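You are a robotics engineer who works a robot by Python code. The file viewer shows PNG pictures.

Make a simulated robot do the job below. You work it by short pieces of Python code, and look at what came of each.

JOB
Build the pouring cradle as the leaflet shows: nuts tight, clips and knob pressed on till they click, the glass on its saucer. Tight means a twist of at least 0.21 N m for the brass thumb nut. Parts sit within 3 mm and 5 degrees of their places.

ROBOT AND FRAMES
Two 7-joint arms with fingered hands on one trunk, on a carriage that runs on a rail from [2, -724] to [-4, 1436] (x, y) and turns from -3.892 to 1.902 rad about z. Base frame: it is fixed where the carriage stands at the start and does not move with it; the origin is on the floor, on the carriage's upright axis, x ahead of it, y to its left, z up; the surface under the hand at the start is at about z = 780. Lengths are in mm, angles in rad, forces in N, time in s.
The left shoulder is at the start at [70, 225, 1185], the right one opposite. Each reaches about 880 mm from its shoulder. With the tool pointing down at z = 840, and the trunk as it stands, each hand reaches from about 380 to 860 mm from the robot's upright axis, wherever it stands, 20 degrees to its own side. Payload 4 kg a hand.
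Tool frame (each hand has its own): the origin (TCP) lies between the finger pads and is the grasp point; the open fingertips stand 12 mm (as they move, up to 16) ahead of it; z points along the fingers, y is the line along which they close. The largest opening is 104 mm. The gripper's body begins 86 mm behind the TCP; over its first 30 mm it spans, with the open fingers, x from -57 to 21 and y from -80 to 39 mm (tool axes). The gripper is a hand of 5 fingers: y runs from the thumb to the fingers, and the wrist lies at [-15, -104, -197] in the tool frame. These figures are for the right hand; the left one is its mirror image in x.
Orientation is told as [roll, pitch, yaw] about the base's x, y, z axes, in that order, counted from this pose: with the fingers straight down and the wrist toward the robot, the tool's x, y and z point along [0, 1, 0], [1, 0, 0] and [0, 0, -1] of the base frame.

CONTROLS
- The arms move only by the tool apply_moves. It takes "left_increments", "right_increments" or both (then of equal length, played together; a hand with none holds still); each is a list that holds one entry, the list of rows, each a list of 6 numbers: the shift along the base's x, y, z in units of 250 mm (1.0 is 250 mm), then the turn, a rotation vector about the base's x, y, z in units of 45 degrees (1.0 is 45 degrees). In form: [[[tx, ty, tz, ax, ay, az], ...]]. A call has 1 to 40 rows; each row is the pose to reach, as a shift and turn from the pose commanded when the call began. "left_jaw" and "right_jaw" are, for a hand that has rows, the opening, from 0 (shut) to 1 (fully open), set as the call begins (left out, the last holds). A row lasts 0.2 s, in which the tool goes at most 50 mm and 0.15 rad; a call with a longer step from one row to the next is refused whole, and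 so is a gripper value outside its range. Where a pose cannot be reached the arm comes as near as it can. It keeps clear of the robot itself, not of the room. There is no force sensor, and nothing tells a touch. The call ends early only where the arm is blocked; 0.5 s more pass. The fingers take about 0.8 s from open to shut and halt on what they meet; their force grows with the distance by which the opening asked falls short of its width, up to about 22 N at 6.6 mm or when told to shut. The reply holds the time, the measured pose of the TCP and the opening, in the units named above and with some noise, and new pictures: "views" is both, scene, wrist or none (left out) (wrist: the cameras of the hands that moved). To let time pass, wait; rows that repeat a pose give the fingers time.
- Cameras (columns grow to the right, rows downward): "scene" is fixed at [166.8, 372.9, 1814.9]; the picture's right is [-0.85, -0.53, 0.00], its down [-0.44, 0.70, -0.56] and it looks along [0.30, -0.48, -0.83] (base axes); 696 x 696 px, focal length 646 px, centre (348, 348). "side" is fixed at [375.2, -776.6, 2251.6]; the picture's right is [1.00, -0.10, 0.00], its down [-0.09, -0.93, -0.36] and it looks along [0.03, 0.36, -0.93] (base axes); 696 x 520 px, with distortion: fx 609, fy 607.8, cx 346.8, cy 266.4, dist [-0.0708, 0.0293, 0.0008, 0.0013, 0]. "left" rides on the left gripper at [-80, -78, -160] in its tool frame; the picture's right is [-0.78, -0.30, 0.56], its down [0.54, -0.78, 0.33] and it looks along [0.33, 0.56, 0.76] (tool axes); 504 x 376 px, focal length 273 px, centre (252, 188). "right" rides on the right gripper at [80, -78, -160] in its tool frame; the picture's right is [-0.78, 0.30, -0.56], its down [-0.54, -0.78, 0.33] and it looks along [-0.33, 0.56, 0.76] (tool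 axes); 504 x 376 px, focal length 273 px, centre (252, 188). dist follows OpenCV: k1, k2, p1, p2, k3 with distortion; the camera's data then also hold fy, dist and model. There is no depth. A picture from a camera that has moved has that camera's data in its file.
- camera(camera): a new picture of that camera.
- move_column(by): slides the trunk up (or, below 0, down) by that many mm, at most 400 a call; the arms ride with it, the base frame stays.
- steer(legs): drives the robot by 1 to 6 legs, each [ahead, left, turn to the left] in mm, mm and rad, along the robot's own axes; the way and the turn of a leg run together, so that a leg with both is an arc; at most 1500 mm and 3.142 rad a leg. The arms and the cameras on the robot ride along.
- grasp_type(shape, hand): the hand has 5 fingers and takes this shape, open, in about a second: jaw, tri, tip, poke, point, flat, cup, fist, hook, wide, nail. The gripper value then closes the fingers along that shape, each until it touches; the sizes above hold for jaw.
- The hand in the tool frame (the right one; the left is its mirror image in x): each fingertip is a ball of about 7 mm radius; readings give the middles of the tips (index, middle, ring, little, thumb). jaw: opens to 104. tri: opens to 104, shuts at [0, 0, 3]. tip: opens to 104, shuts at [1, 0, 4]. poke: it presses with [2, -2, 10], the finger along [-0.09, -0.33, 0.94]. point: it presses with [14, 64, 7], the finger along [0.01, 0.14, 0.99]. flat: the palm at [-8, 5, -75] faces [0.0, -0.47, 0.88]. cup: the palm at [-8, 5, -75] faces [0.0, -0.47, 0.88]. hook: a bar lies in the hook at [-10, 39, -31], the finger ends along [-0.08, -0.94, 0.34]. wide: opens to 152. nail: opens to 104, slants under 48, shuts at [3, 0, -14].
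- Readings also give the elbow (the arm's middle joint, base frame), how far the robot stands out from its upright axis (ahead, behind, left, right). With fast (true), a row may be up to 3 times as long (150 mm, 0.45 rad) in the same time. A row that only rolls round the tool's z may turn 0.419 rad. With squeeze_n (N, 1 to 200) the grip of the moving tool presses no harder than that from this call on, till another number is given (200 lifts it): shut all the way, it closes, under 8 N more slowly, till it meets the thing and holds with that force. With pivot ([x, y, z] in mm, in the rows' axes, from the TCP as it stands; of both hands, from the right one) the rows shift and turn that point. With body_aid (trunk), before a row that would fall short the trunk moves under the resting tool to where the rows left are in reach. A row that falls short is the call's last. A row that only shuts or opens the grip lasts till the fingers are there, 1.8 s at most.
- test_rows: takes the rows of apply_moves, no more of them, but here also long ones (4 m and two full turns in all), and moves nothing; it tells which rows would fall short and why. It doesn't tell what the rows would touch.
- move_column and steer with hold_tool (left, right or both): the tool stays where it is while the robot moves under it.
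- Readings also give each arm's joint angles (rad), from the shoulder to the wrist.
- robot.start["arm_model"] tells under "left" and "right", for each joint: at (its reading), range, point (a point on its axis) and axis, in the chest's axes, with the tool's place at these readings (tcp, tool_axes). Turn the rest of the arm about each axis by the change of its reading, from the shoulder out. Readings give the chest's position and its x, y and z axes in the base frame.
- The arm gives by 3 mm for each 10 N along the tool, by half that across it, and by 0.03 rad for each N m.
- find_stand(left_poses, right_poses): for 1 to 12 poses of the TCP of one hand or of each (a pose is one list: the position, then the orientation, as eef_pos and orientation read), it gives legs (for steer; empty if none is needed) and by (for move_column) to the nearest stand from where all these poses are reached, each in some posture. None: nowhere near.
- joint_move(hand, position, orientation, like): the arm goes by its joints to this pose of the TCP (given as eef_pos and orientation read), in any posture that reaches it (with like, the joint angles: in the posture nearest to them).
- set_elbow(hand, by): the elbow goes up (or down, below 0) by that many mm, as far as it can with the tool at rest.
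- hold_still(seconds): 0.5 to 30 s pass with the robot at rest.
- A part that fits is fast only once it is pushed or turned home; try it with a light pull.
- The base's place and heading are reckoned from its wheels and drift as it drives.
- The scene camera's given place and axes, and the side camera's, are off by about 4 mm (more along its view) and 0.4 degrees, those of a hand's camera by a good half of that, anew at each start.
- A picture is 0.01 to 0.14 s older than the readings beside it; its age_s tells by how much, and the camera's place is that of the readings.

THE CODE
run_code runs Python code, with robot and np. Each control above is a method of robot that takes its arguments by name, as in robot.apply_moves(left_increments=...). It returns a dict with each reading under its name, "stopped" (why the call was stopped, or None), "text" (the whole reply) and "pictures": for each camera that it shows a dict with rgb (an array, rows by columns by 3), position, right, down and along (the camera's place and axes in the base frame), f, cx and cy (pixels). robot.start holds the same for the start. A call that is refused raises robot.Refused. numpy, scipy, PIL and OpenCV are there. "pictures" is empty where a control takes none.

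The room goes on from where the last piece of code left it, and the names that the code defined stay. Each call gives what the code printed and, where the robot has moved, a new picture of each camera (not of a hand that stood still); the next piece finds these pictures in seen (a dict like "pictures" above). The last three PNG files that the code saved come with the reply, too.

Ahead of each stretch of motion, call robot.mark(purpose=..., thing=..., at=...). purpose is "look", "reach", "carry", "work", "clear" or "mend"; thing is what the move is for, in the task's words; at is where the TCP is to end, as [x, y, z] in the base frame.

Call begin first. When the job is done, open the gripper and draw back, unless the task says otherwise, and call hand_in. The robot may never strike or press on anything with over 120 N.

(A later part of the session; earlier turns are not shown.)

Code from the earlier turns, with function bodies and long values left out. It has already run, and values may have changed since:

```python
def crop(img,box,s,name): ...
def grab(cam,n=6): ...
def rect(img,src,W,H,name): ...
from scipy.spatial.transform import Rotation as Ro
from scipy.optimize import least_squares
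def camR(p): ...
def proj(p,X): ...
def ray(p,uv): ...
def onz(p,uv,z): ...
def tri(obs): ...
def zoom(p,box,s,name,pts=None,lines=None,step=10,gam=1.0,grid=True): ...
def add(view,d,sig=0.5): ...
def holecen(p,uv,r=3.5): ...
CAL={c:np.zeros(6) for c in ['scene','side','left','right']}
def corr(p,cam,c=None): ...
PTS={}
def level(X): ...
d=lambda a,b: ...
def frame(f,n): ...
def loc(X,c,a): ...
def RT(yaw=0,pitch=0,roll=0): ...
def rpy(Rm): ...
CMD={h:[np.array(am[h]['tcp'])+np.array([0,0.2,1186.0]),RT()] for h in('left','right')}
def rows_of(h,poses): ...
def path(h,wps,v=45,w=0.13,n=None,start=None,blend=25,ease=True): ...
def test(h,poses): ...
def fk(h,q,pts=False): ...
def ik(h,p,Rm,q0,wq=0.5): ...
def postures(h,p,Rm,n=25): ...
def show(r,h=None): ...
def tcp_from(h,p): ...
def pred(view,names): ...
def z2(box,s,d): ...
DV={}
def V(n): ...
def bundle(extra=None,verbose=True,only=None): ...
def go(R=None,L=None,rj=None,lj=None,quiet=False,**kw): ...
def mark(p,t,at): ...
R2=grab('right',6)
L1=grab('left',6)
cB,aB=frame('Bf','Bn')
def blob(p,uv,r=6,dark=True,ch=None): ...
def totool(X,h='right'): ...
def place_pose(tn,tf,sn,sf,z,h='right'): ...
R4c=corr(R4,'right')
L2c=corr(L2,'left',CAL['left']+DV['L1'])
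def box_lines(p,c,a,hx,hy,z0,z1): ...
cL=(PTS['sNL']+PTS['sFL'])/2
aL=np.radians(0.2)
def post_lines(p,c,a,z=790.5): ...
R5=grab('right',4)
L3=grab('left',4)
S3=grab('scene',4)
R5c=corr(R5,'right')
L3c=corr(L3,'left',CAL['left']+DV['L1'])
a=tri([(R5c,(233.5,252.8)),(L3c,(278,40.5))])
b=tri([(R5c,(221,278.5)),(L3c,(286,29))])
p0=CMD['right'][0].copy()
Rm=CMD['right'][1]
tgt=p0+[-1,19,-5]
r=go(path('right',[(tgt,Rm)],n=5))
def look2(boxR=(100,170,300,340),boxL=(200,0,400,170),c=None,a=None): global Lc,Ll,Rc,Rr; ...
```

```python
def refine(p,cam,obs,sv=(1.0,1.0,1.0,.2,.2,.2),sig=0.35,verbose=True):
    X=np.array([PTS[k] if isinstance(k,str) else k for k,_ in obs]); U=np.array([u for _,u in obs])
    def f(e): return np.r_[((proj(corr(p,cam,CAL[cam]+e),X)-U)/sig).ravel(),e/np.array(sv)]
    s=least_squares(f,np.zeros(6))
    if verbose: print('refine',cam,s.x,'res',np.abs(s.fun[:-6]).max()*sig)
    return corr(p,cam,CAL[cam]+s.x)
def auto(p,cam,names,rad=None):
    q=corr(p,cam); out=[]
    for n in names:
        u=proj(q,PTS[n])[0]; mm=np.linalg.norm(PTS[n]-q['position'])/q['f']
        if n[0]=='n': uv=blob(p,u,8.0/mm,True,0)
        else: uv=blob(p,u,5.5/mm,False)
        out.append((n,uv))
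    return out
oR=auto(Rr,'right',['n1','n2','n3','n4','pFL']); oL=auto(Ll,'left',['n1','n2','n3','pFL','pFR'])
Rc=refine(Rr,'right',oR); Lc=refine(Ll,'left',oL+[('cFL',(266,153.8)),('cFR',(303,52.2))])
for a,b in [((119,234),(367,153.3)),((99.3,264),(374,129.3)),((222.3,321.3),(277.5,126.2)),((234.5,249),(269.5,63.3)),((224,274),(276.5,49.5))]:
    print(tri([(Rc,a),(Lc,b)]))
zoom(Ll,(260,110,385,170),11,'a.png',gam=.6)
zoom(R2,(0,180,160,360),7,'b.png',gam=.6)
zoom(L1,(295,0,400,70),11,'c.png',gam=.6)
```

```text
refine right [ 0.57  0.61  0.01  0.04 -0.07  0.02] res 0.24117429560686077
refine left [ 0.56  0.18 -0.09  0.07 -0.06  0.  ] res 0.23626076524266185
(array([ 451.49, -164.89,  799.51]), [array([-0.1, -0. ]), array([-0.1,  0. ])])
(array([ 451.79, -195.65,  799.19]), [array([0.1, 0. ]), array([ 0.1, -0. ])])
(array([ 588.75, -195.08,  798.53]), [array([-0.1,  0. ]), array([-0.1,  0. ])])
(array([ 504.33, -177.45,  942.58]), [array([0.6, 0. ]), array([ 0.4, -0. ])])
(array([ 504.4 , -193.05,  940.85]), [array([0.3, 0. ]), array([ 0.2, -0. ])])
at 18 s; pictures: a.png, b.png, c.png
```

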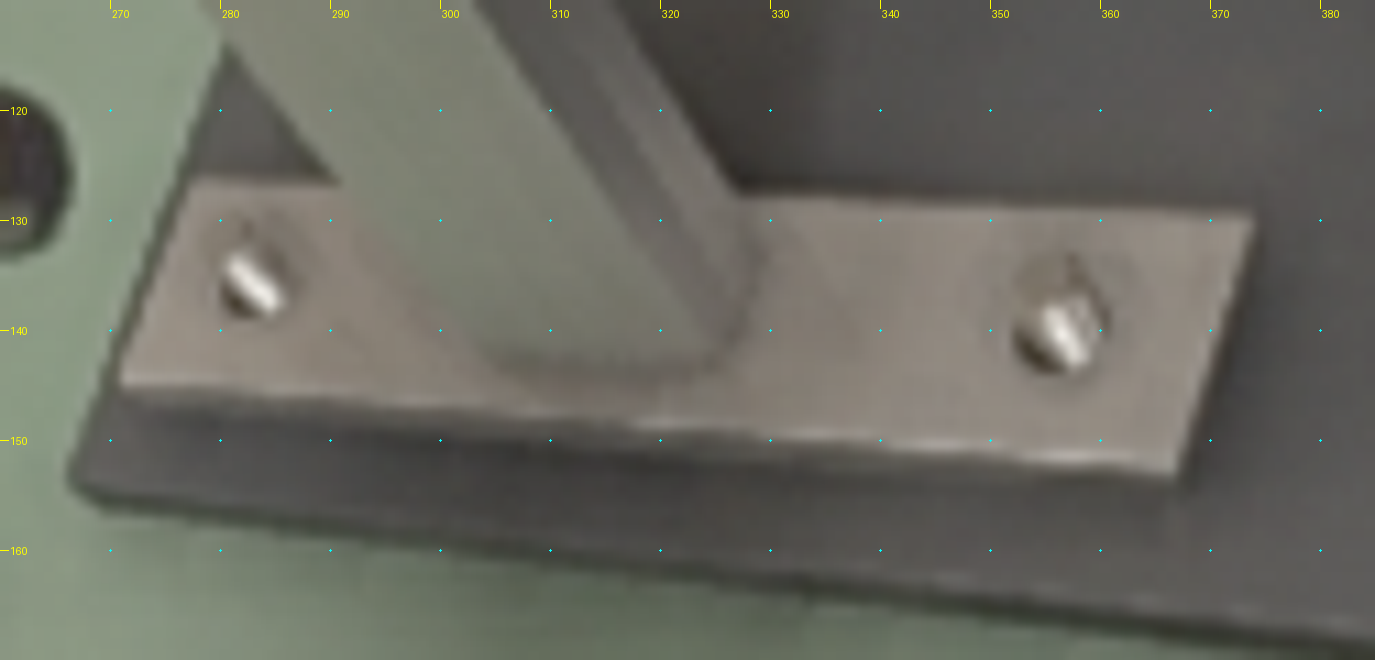

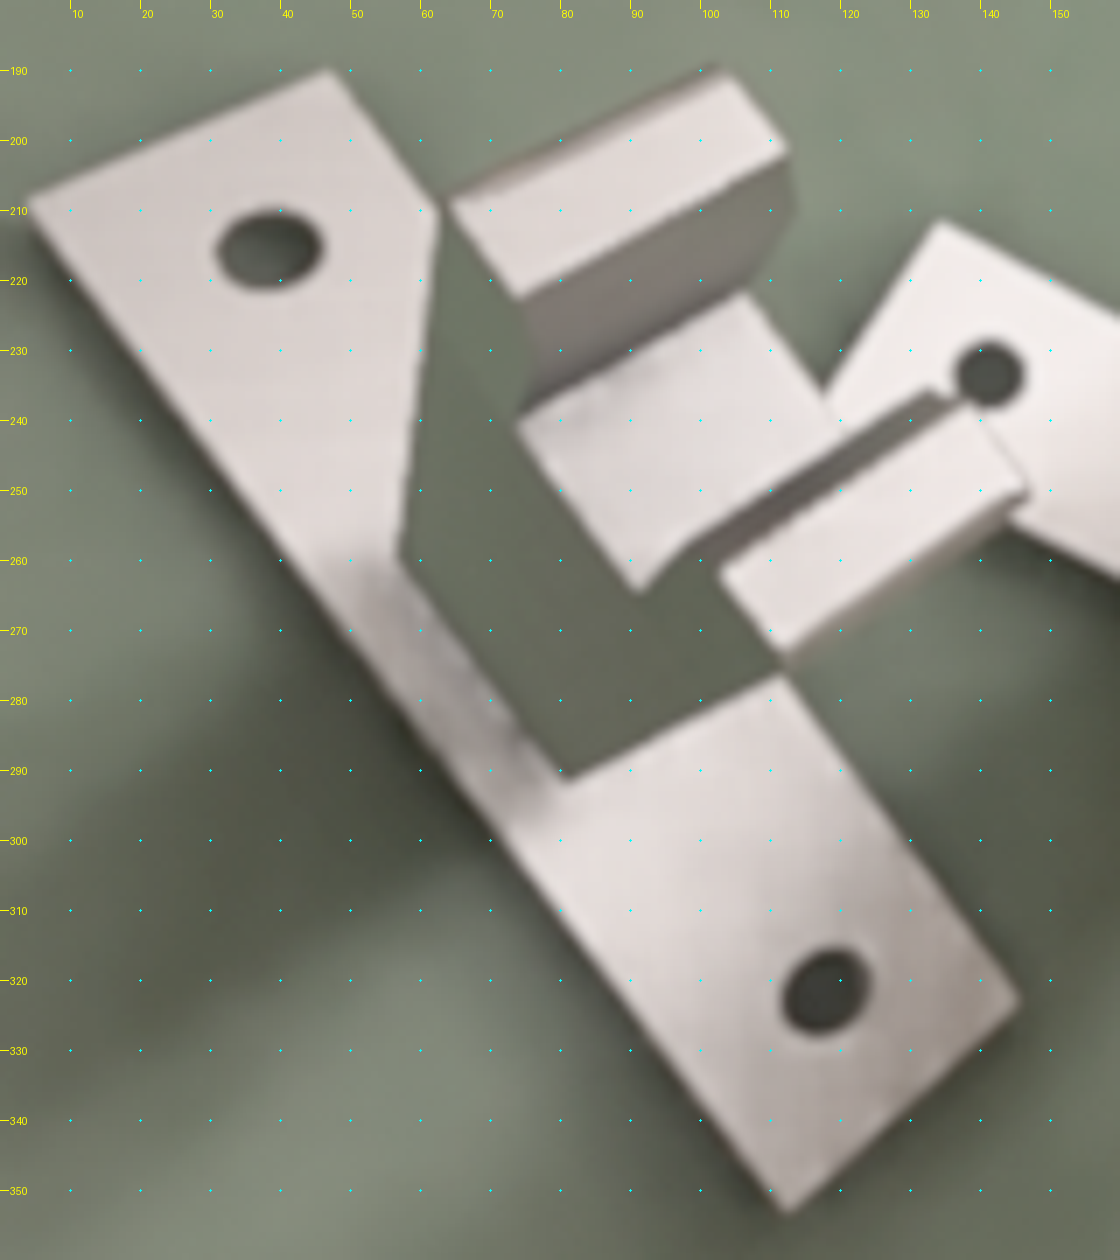

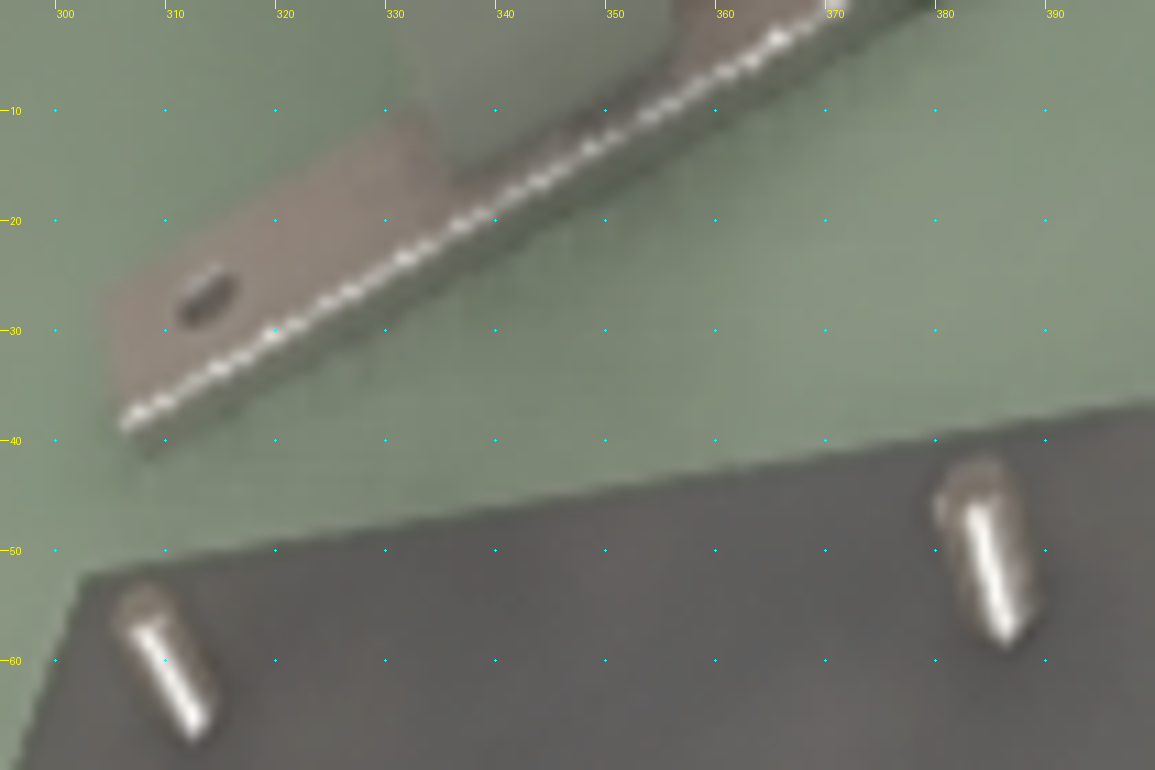

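```python
p0=CMD['right'][0].copy(); Rm=CMD['right'][1]
tgt=p0+[0,-3,42]
mark('clear','first post',tgt)
r=go(path('right',[(tgt,Rm)],n=5)); print(r['right_fingertips'])
def post_lines(p,c,a,z=790.5): return box_lines(p,c,a,68.3,15.2,z+8,z+8)+box_lines(p,c,a,15.5,8,z+8,z+150.3)
look2()
```

```text
t 19.2 stopped None chest [0.2, -0.0, 1184.1]
right [ 520.2 -163.3  961.3] d [0.41 0.67 0.3 ] drot [ 0.   -0.11 -0.09] w 47.2 q [1.237, 0.871, -1.183, 1.691, -1.295, 1.276, 2.293]
[[9.1, 29.8, 3.3], [-9.7, 31.1, 4.1], [-25.3, -7.0, -55.8], [-36.1, -8.4, -62.1], [0.3, -32.2, 2.8]]
at 19 s; pictures: scene, right, side, a.png, b.png
```

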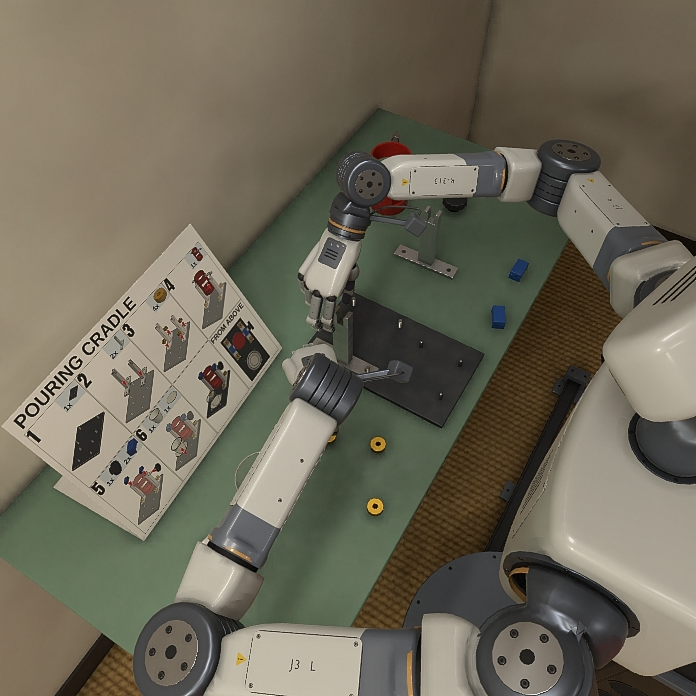

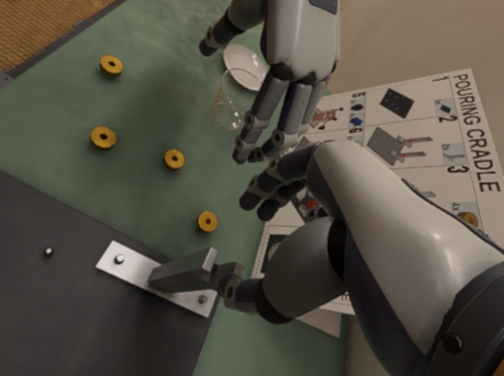

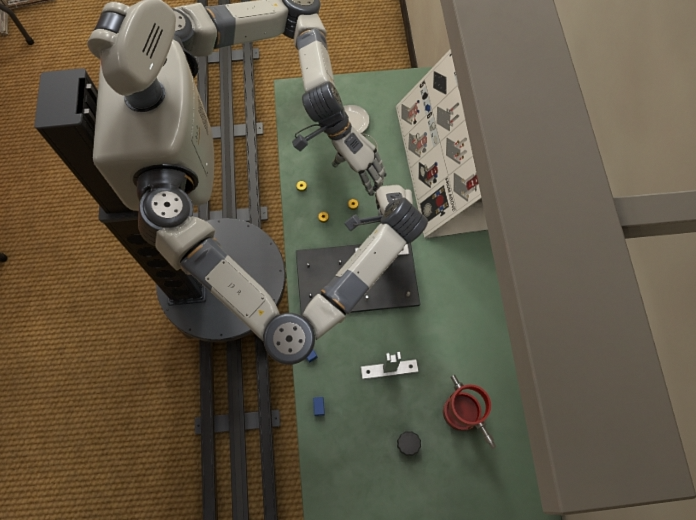

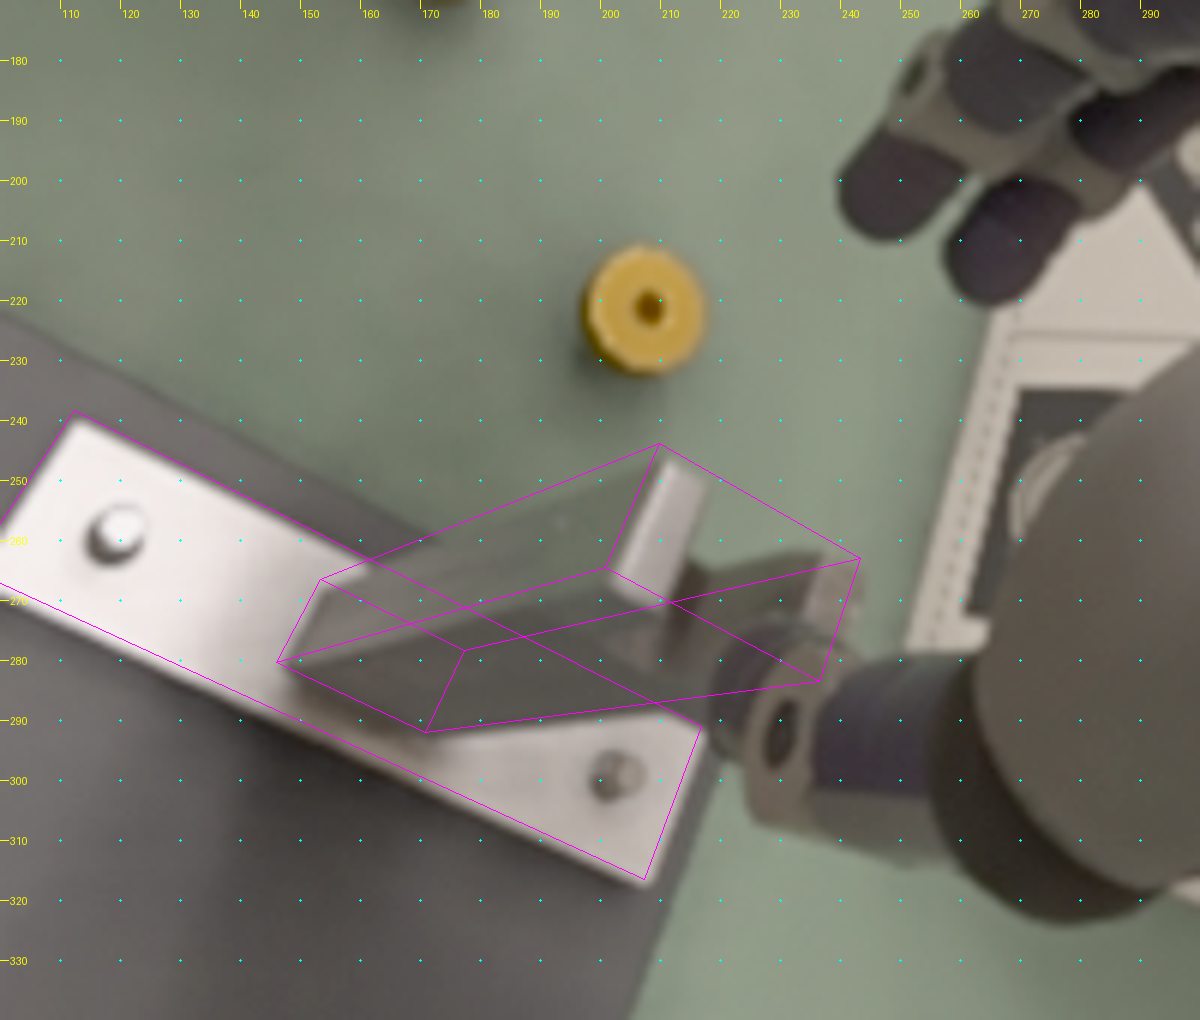

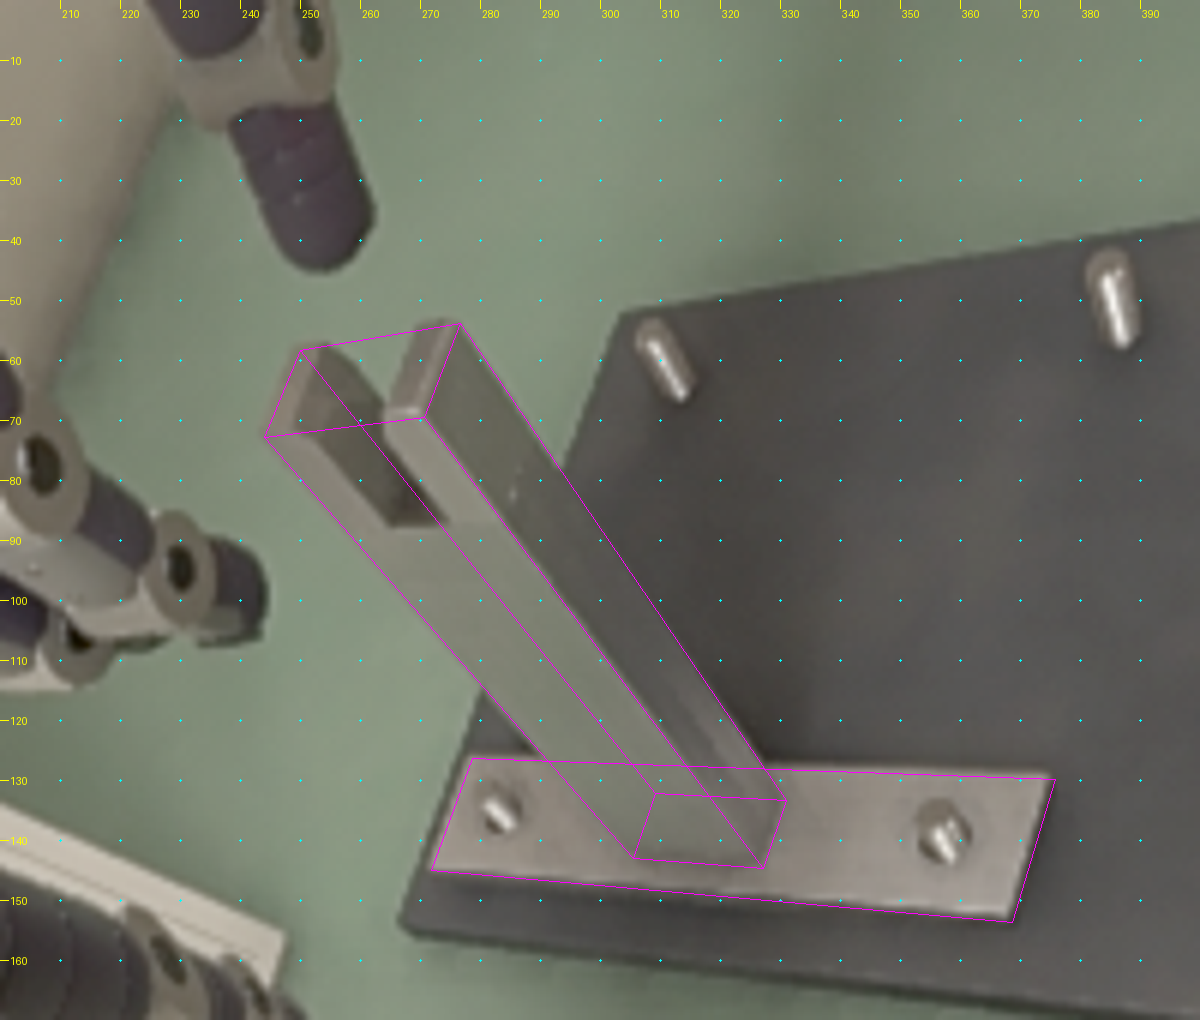

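```python
yB=90+np.degrees(aB); gB=np.array([cB[0],cB[1],874.])-1.5*RT(yB)[:,0]
p0=CMD['right'][0].copy()
pr=path('right',[(p0+[-3,-60,12],RT(yB)),([gB[0],gB[1],972],RT(yB)),(gB,RT(yB))],v=45,blend=16)
print(len(pr),test('right',pr))
mark('reach','second post',gB)
r=go(pr,rj=0.45); print(r['right_fingertips'])
R6=grab('right',4); R6c=corr(R6,'right')
zoom(R6,(100,170,330,330),6,'a.png',lines=post_lines(R6c,cB,aB,778.7),gam=.6)
```

```text
12 every row is in reach
right fingertips at the last pose, as now bent (base frame): [[495.0, -456.0, 870.0], [513.0, -455.0, 870.0], [530.0, -492.0, 929.0], [541.0, -494.0, 936.0], [506.0, -518.0, 871.0]]
t 22.2 stopped None chest [1.0, -0.5, 1187.9]
right [ 503.2 -485.6  873.9] d [-1.35  0.33 -0.1 ] drot [-0.06  0.23  0.14] w 47.2 q [1.04, 1.134, -1.103, 1.035, -1.114, 1.574, 1.36]
[[9.1, 29.8, 3.3], [-9.7, 31.1, 4.1], [-25.3, -7.0, -55.8], [-36.1, -8.4, -62.1], [0.3, -32.2, 2.8]]
at 22 s; pictures: scene, right, side, a.png
```

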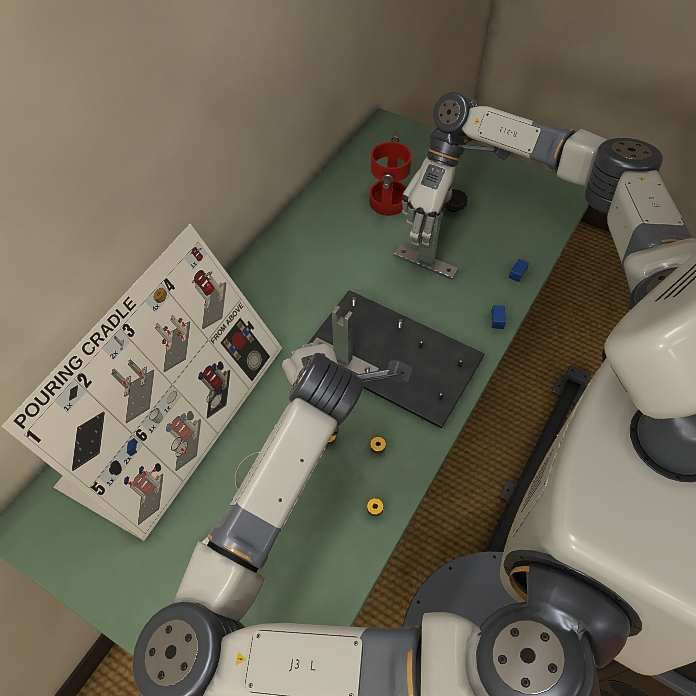

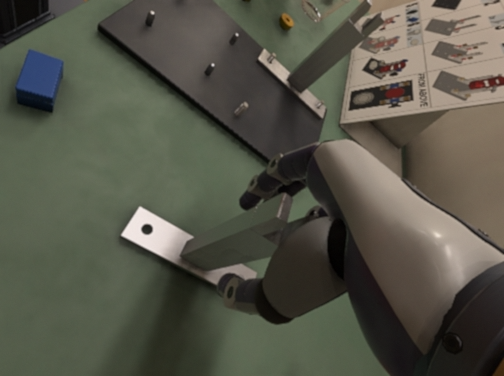

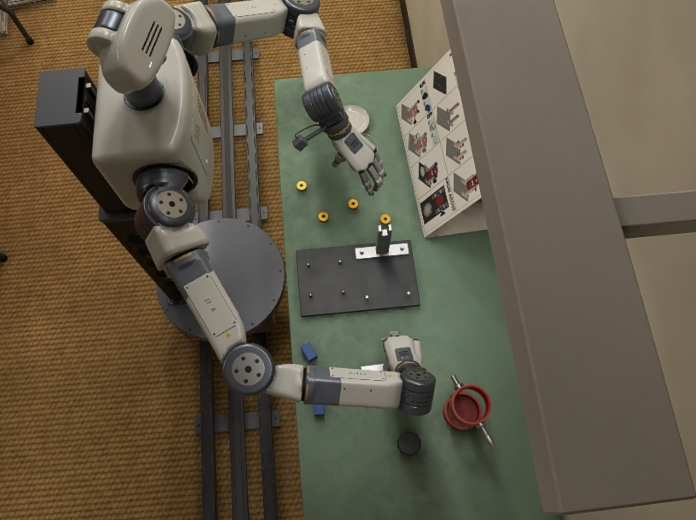

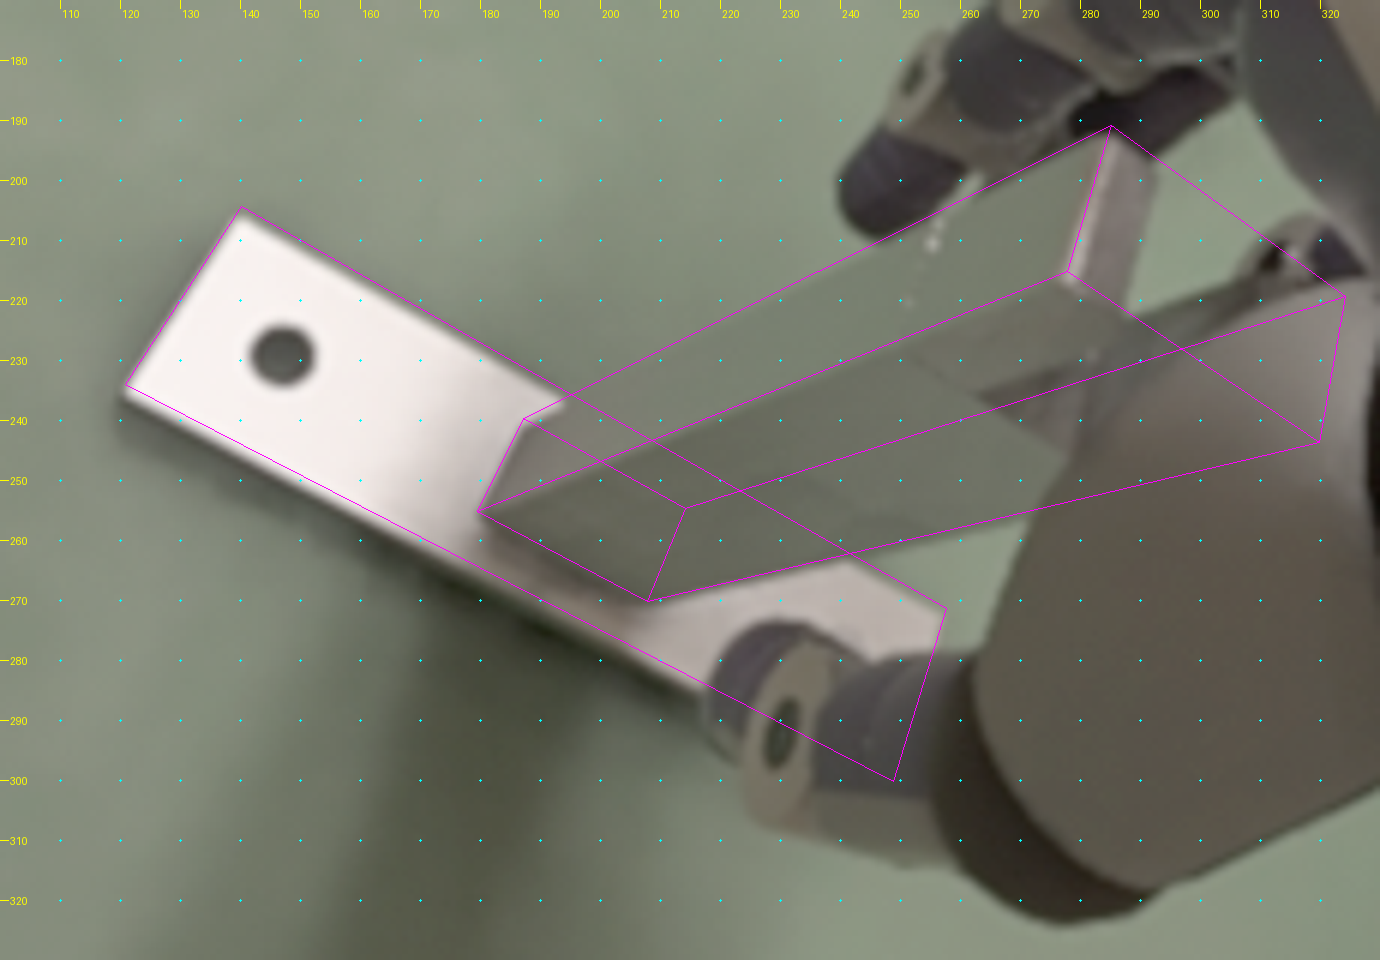

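```python
r=go([CMD['right']],rj=0.0,views='wrist'); print(r['right_fingertips'])
def asf(p): q=dict(p); q['f32']=p['rgb'].astype(np.float32); return q
Pa=asf(r['pictures']['right']); hn=blob(Pa,(147,229.3),8); hf=blob(Pa,(240.5,277.5),6); print(hn,hf)
mark('carry','second post',[520.7,-305,886])
r=go(path('right',[(gB+[0,0,22],RT(yB))],n=4),views='wrist'); print(r['right_fingertips'])
Pb=asf(r['pictures']['right']); print(blob(Pb,hn,8),blob(Pb,hf,6))
Pc=grab('right',1); print(blob(Pc,hn,8),blob(Pc,hf,6))
zoom(Pa,(100,170,330,330),5,'a.png',gam=.6);zoom(Pc,(100,170,330,330),5,'b.png',gam=.6)
```

```text
t 24.2 stopped None chest [1.1, -0.6, 1187.8]
right [ 503.  -485.7  874.1] d [-1.55  0.23  0.1 ] drot [-0.06  0.23  0.14] w 11.0 q [1.04, 1.136, -1.103, 1.037, -1.114, 1.573, 1.36]
[[7.9, 9.8, 4.0], [-9.7, 9.8, 2.7], [-25.2, -6.4, -58.5], [-35.7, -7.4, -64.2], [-0.9, -15.7, 3.2]]
[147.27 229.56] [248.83 276.68]
t 25.3 stopped None chest [1.1, -0.8, 1187.8]
right [ 505.1 -486.7  895.9] d [ 0.55 -0.77 -0.1 ] drot [-0.06  0.23  0.14] w 8.4 q [1.073, 1.154, -1.093, 1.065, -1.117, 1.607, 1.396]
[[7.9, 9.8, 4.0], [-8.1, 10.7, 3.1], [-24.9, -4.7, -65.5], [-37.4, -4.1, -69.9], [0.6, -15.0, 1.5]]
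[146.99 233.58] [261.63 280.79]
[146.99 233.58] [261.83 280.88]
at 25 s; pictures: scene, right, side, a.png, b.png
```

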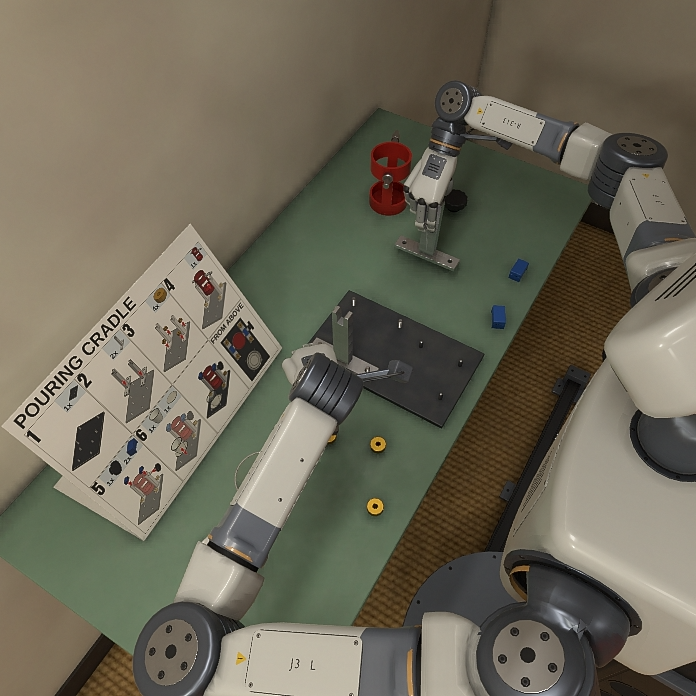

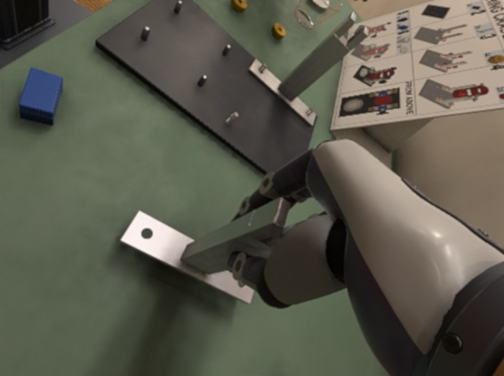

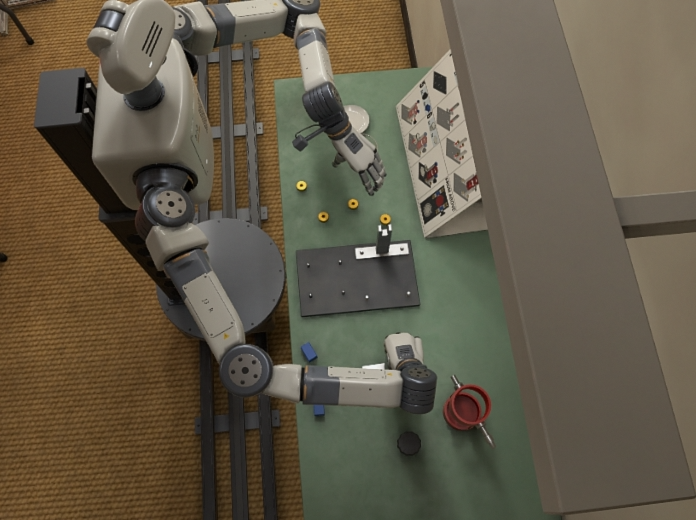

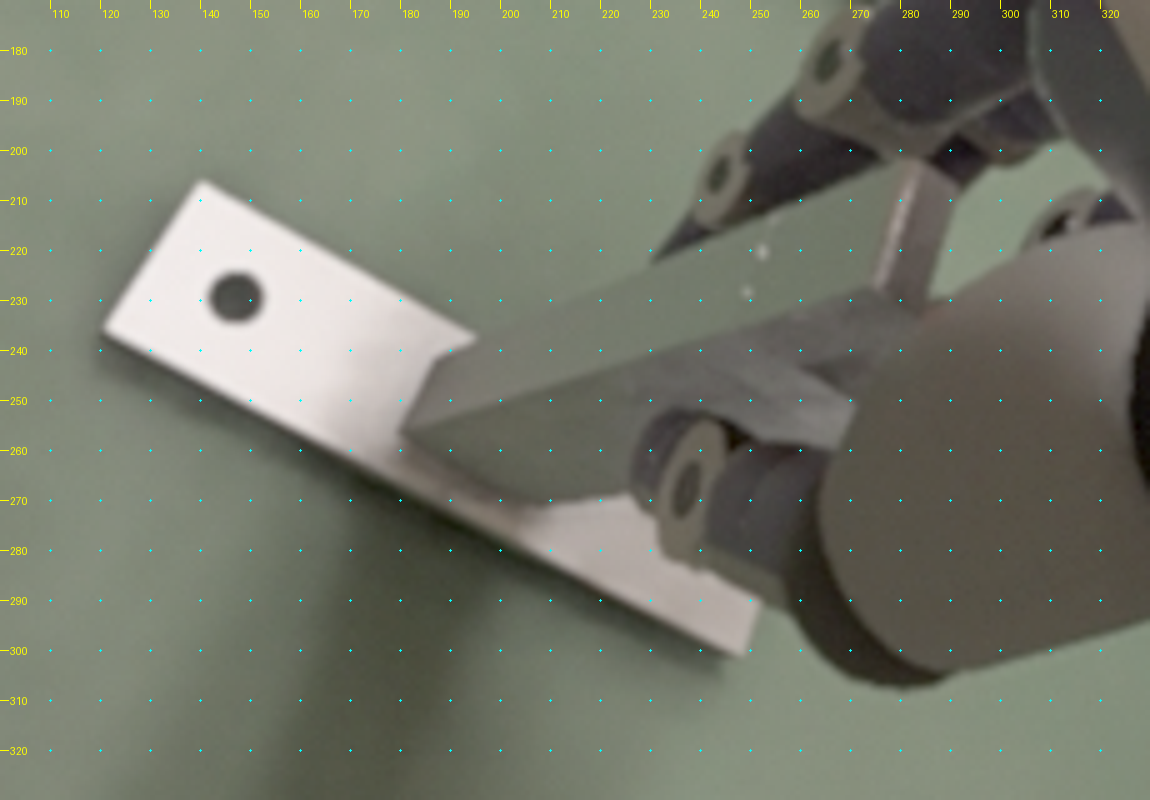

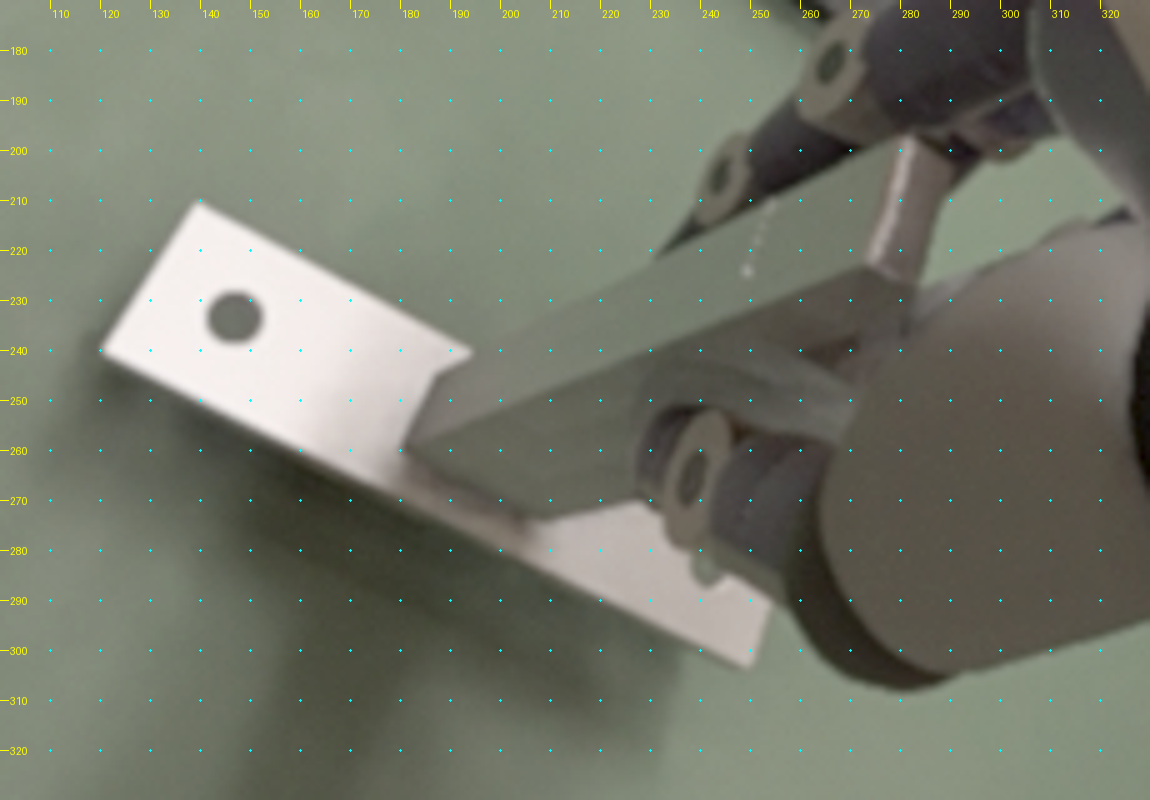

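```python
cR=(PTS['sNR']+PTS['sFR'])/2; aR=np.arctan2(*(PTS['sFR']-PTS['sNR'])[[1,0]])
yw=90+np.degrees(aR); p=np.array([cR[0],cR[1],917.])-RT(yw)@np.array([1.0,-3.5,0])
pr=path('right',[([gB[0]+3,gB[1]+25,930],RT(yB)),([p[0],p[1]-12,930],RT(yw)),(p,RT(yw))],v=35,blend=15)
r=go(pr); print(r['right_fingertips'])
Rr=grab('right',3); Ll=grab('left',3); Ss=grab('scene',3)
Rc=corr(Rr,'right'); Lc=corr(Ll,'left')
zoom(Rr,(100,170,330,330),6,'a.png',gam=.6,pts=proj(Rc,[PTS['sNR'],PTS['sFR']]))
zoom(Ll,(260,0,420,90),8,'b.png',gam=.6,pts=proj(Lc,[PTS['sNR'],PTS['sFR']]))
zoom(Ss,(335,270,425,340),12,'c.png',gam=.6)
```

```text
t 27.4 stopped None chest [-0.3, -0.7, 1185.2]
right [ 518.4 -301.   916.7] d [-1.73  0.39 -0.3 ] drot [-0.06 -0.06  0.3 ] w 8.3 q [1.129, 1.077, -1.162, 1.532, -1.169, 1.337, 1.906]
[[7.9, 9.8, 4.0], [-8.1, 10.7, 3.1], [-24.9, -4.7, -65.5], [-37.1, -4.6, -71.1], [0.6, -15.0, 1.5]]
at 27 s; pictures: scene, right, side, a.png, b.png, c.png
```

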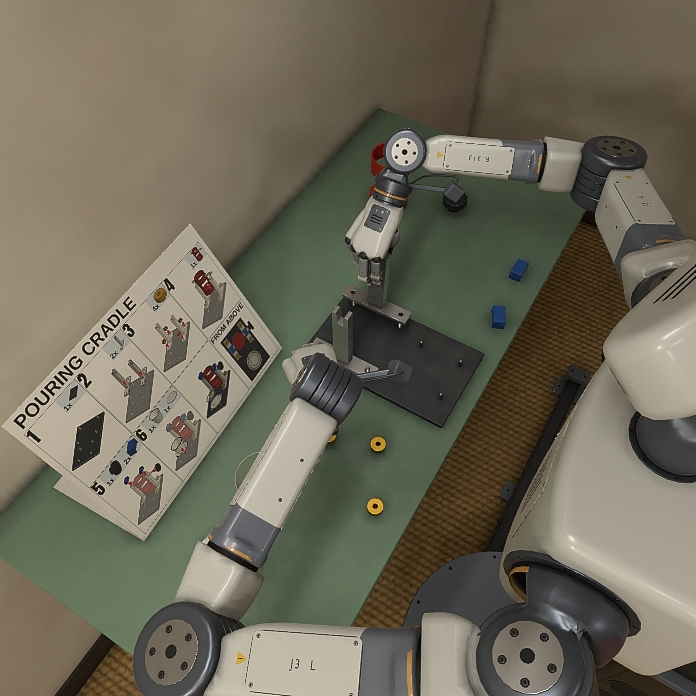

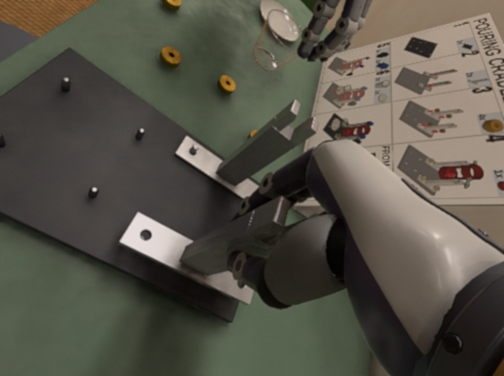

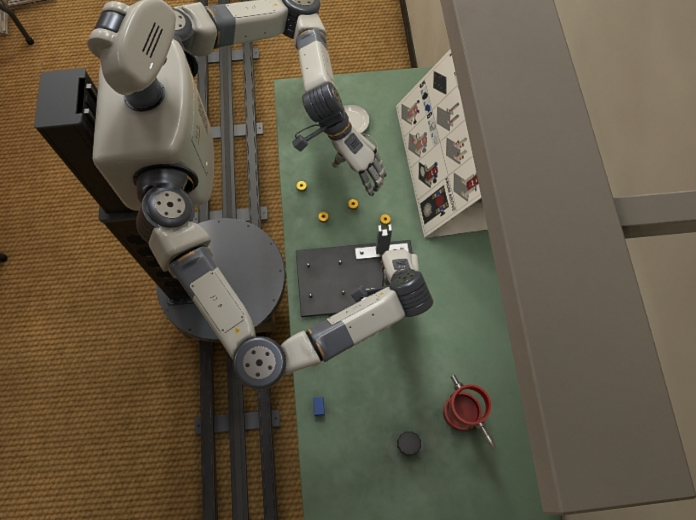

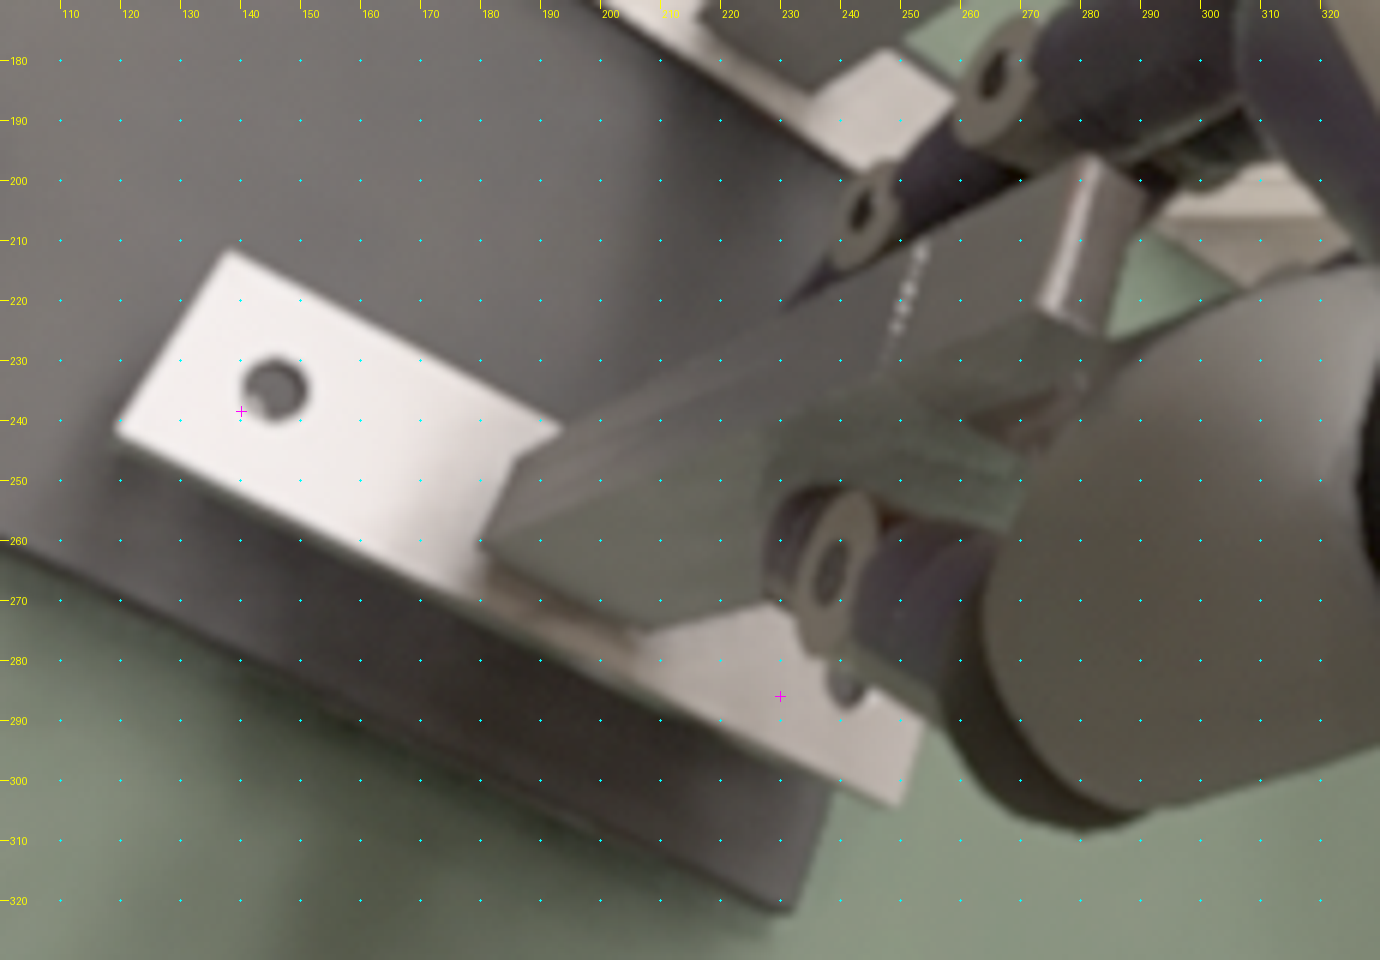

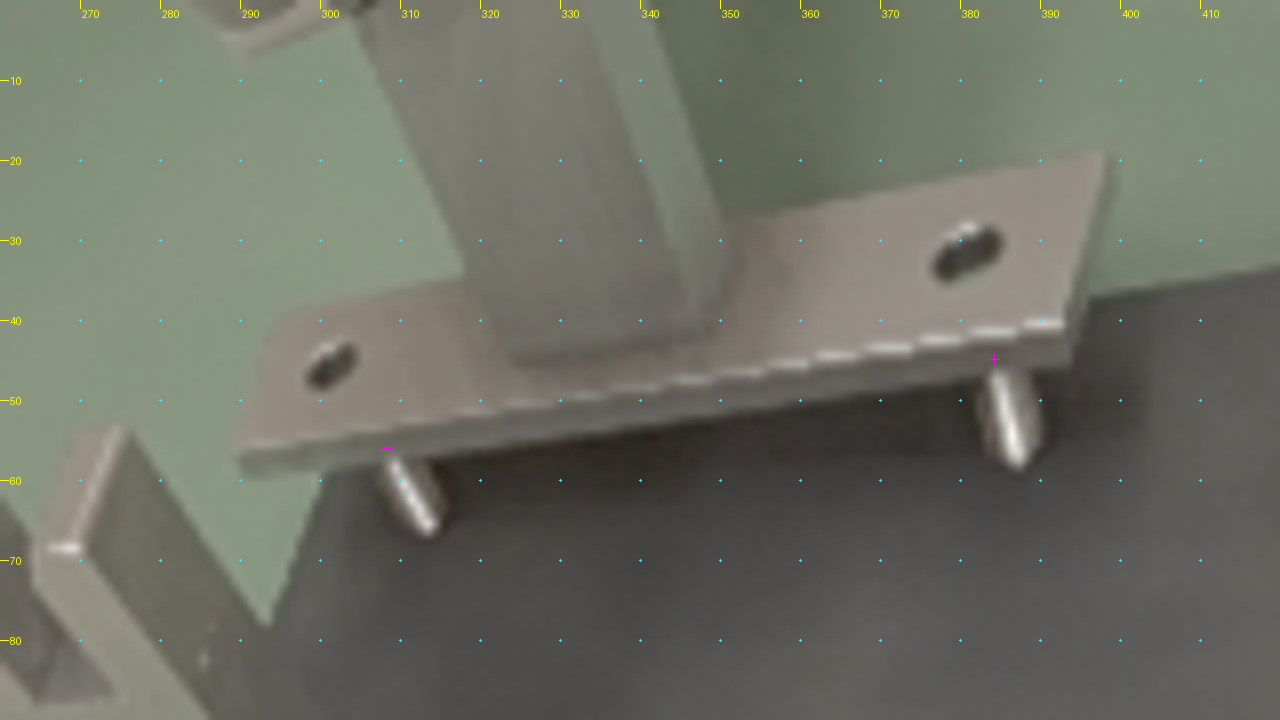

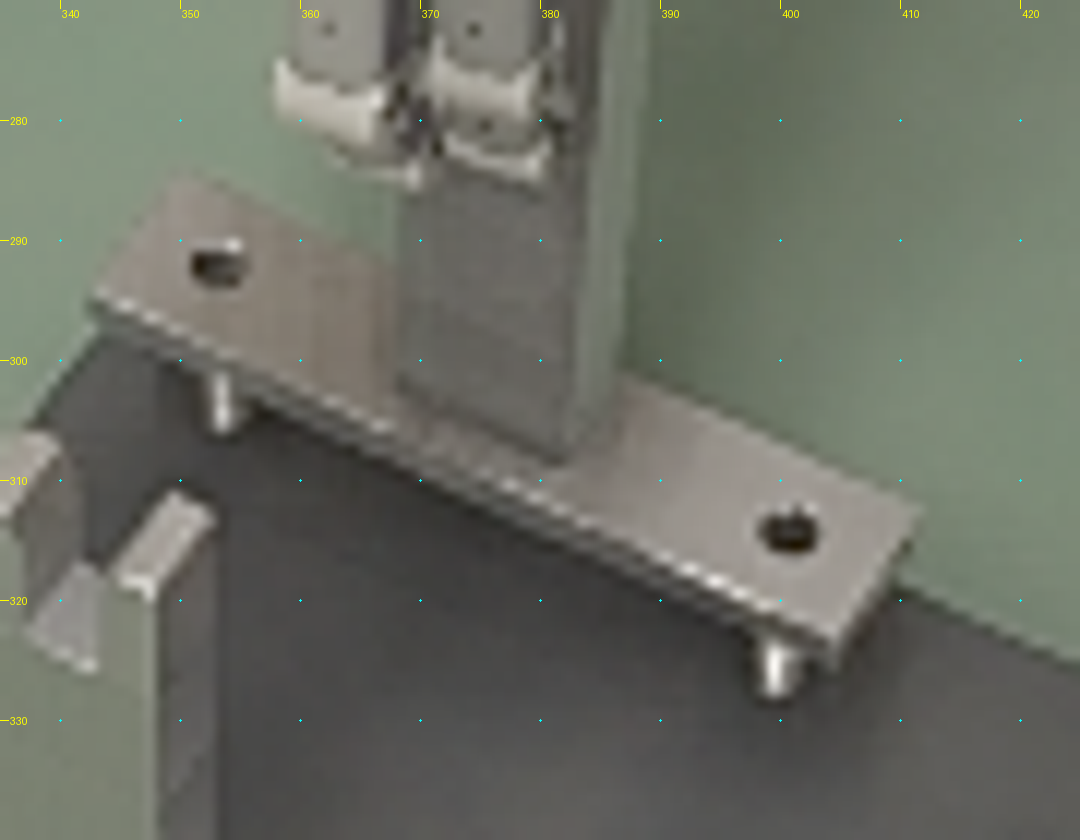

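```python
oR=auto(Rr,'right',['n2','n3','pFL','pFR','pNL']); oL=auto(Ll,'left',['n1','n2','n3','pFL','pFR'])
Rc=refine(Rr,'right',oR+[('cFR',(232.2,322.0))]); Lc=refine(Ll,'left',oL+[('cFL',(266,153.8))]); Sc=corr(Ss,'scene')
hn=tri([(Rc,blob(Rr,(146,235),8.5)),(Lc,(380.9,31.4)),(Sc,(400.7,314.3))]); hf=tri([(Rc,(241.3,283.5)),(Lc,(301.4,45.6)),(Sc,(353.2,292.1))])
print(hn,hf,np.linalg.norm(hn[0]-hf[0])); print(hn[0]-PTS['sNR'],hf[0]-PTS['sFR'])
print(tri([(Rc,(138.3,211.3)),(Lc,(393,40.3)),(Sc,(404.7,323))]),tri([(Rc,(118.7,241.7)),(Lc,(398.3,18.6)),(Sc,(411.8,312.5))]),tri([(Rc,(250,304.5)),(Lc,(294.2,39)),(Sc,(350,284))]))
```

```text
refine right [-0.12 -0.46  0.64  0.07  0.03  0.09] res 0.24856181212652476
refine left [-0.09  0.11  0.47  0.01 -0.01 -0.05] res 0.15631061764116794
(array([ 467.38, -305.18,  830.25]), [array([ 0.1, -0.1]), array([-0.1,  0.4]), array([ 0.1, -0.2])]) (array([ 571.55, -303.16,  831.96]), [array([0.4, 0. ]), array([0.3, 0.2]), array([ 0.1, -0.1])]) 104.20924683901941
[ 0.42 -0.23 19.95] [ 0.25  1.68 21.64]
(array([ 450.97, -290.42,  830.19]), [array([-0.2,  0. ]), array([-0.2, -0.1]), array([0. , 0.1])]) (array([ 451.83, -320.32,  829.42]), [array([0.7, 0. ]), array([0.6, 0.2]), array([ 0. , -0.2])]) (array([ 587.87, -317.17,  832.32]), [array([ 0.3, -0.2]), array([0.5, 0.2]), array([-0.2, -0.3])])
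at 27 s; pictures: none, as the robot has not moved
```

```python
def about(pose,pivot,rv_deg,shift=(0,0,0)):
    Q=Ro.from_rotvec(np.radians(rv_deg)).as_matrix(); return (np.array(pivot)+Q@(pose[0]-np.array(pivot))+np.array(shift),Q@pose[1])
c=(hn[0]+hf[0])/2
a=about(CMD['right'],c,[-0.5,0.9,-1.05],[-0.33,-0.72,-9])
b=(a[0]+[0,0,-10],a[1])
r=go(path('right',[a,b],v=5,blend=2),views='wrist')
dz=r['right_eef_pos'][2]-CMD['right'][0][2]
Pa=asf(r['pictures']['right']); print(blob(Pa,(146,235),8.5))
zoom(Pa,(100,170,330,330),5,'a.png',gam=.6)
if dz<1.3:
    r=go(path('right',[(b[0]+[0,0,-14],a[1])],v=5))
Ll=grab('left',3); Lc=corr(Ll,'left')
zoom(Ll,(260,0,420,90),8,'b.png',gam=.6,lines=post_lines(Lc,cR,aR))
```

```text
t 28.9 stopped None chest [-0.3, -0.7, 1185.2]
right [ 520.8 -301.4  898.1] d [-0.41 -0.02  0.15] drot [ 0.16 -0.04  0.14] w 7.8 q [1.105, 1.061, -1.175, 1.508, -1.185, 1.309, 1.904]
[146.5  233.29]
t 29.9 stopped None chest [-0.6, -0.6, 1185.3]
right [ 522.4 -301.8  884.8] d [ 1.19 -0.42  0.85] drot [ 0.16 -0.04  0.14] w 7.8 q [1.084, 1.054, -1.18, 1.496, -1.189, 1.29, 1.885]
at 30 s; pictures: scene, right, side, a.png, b.png
```

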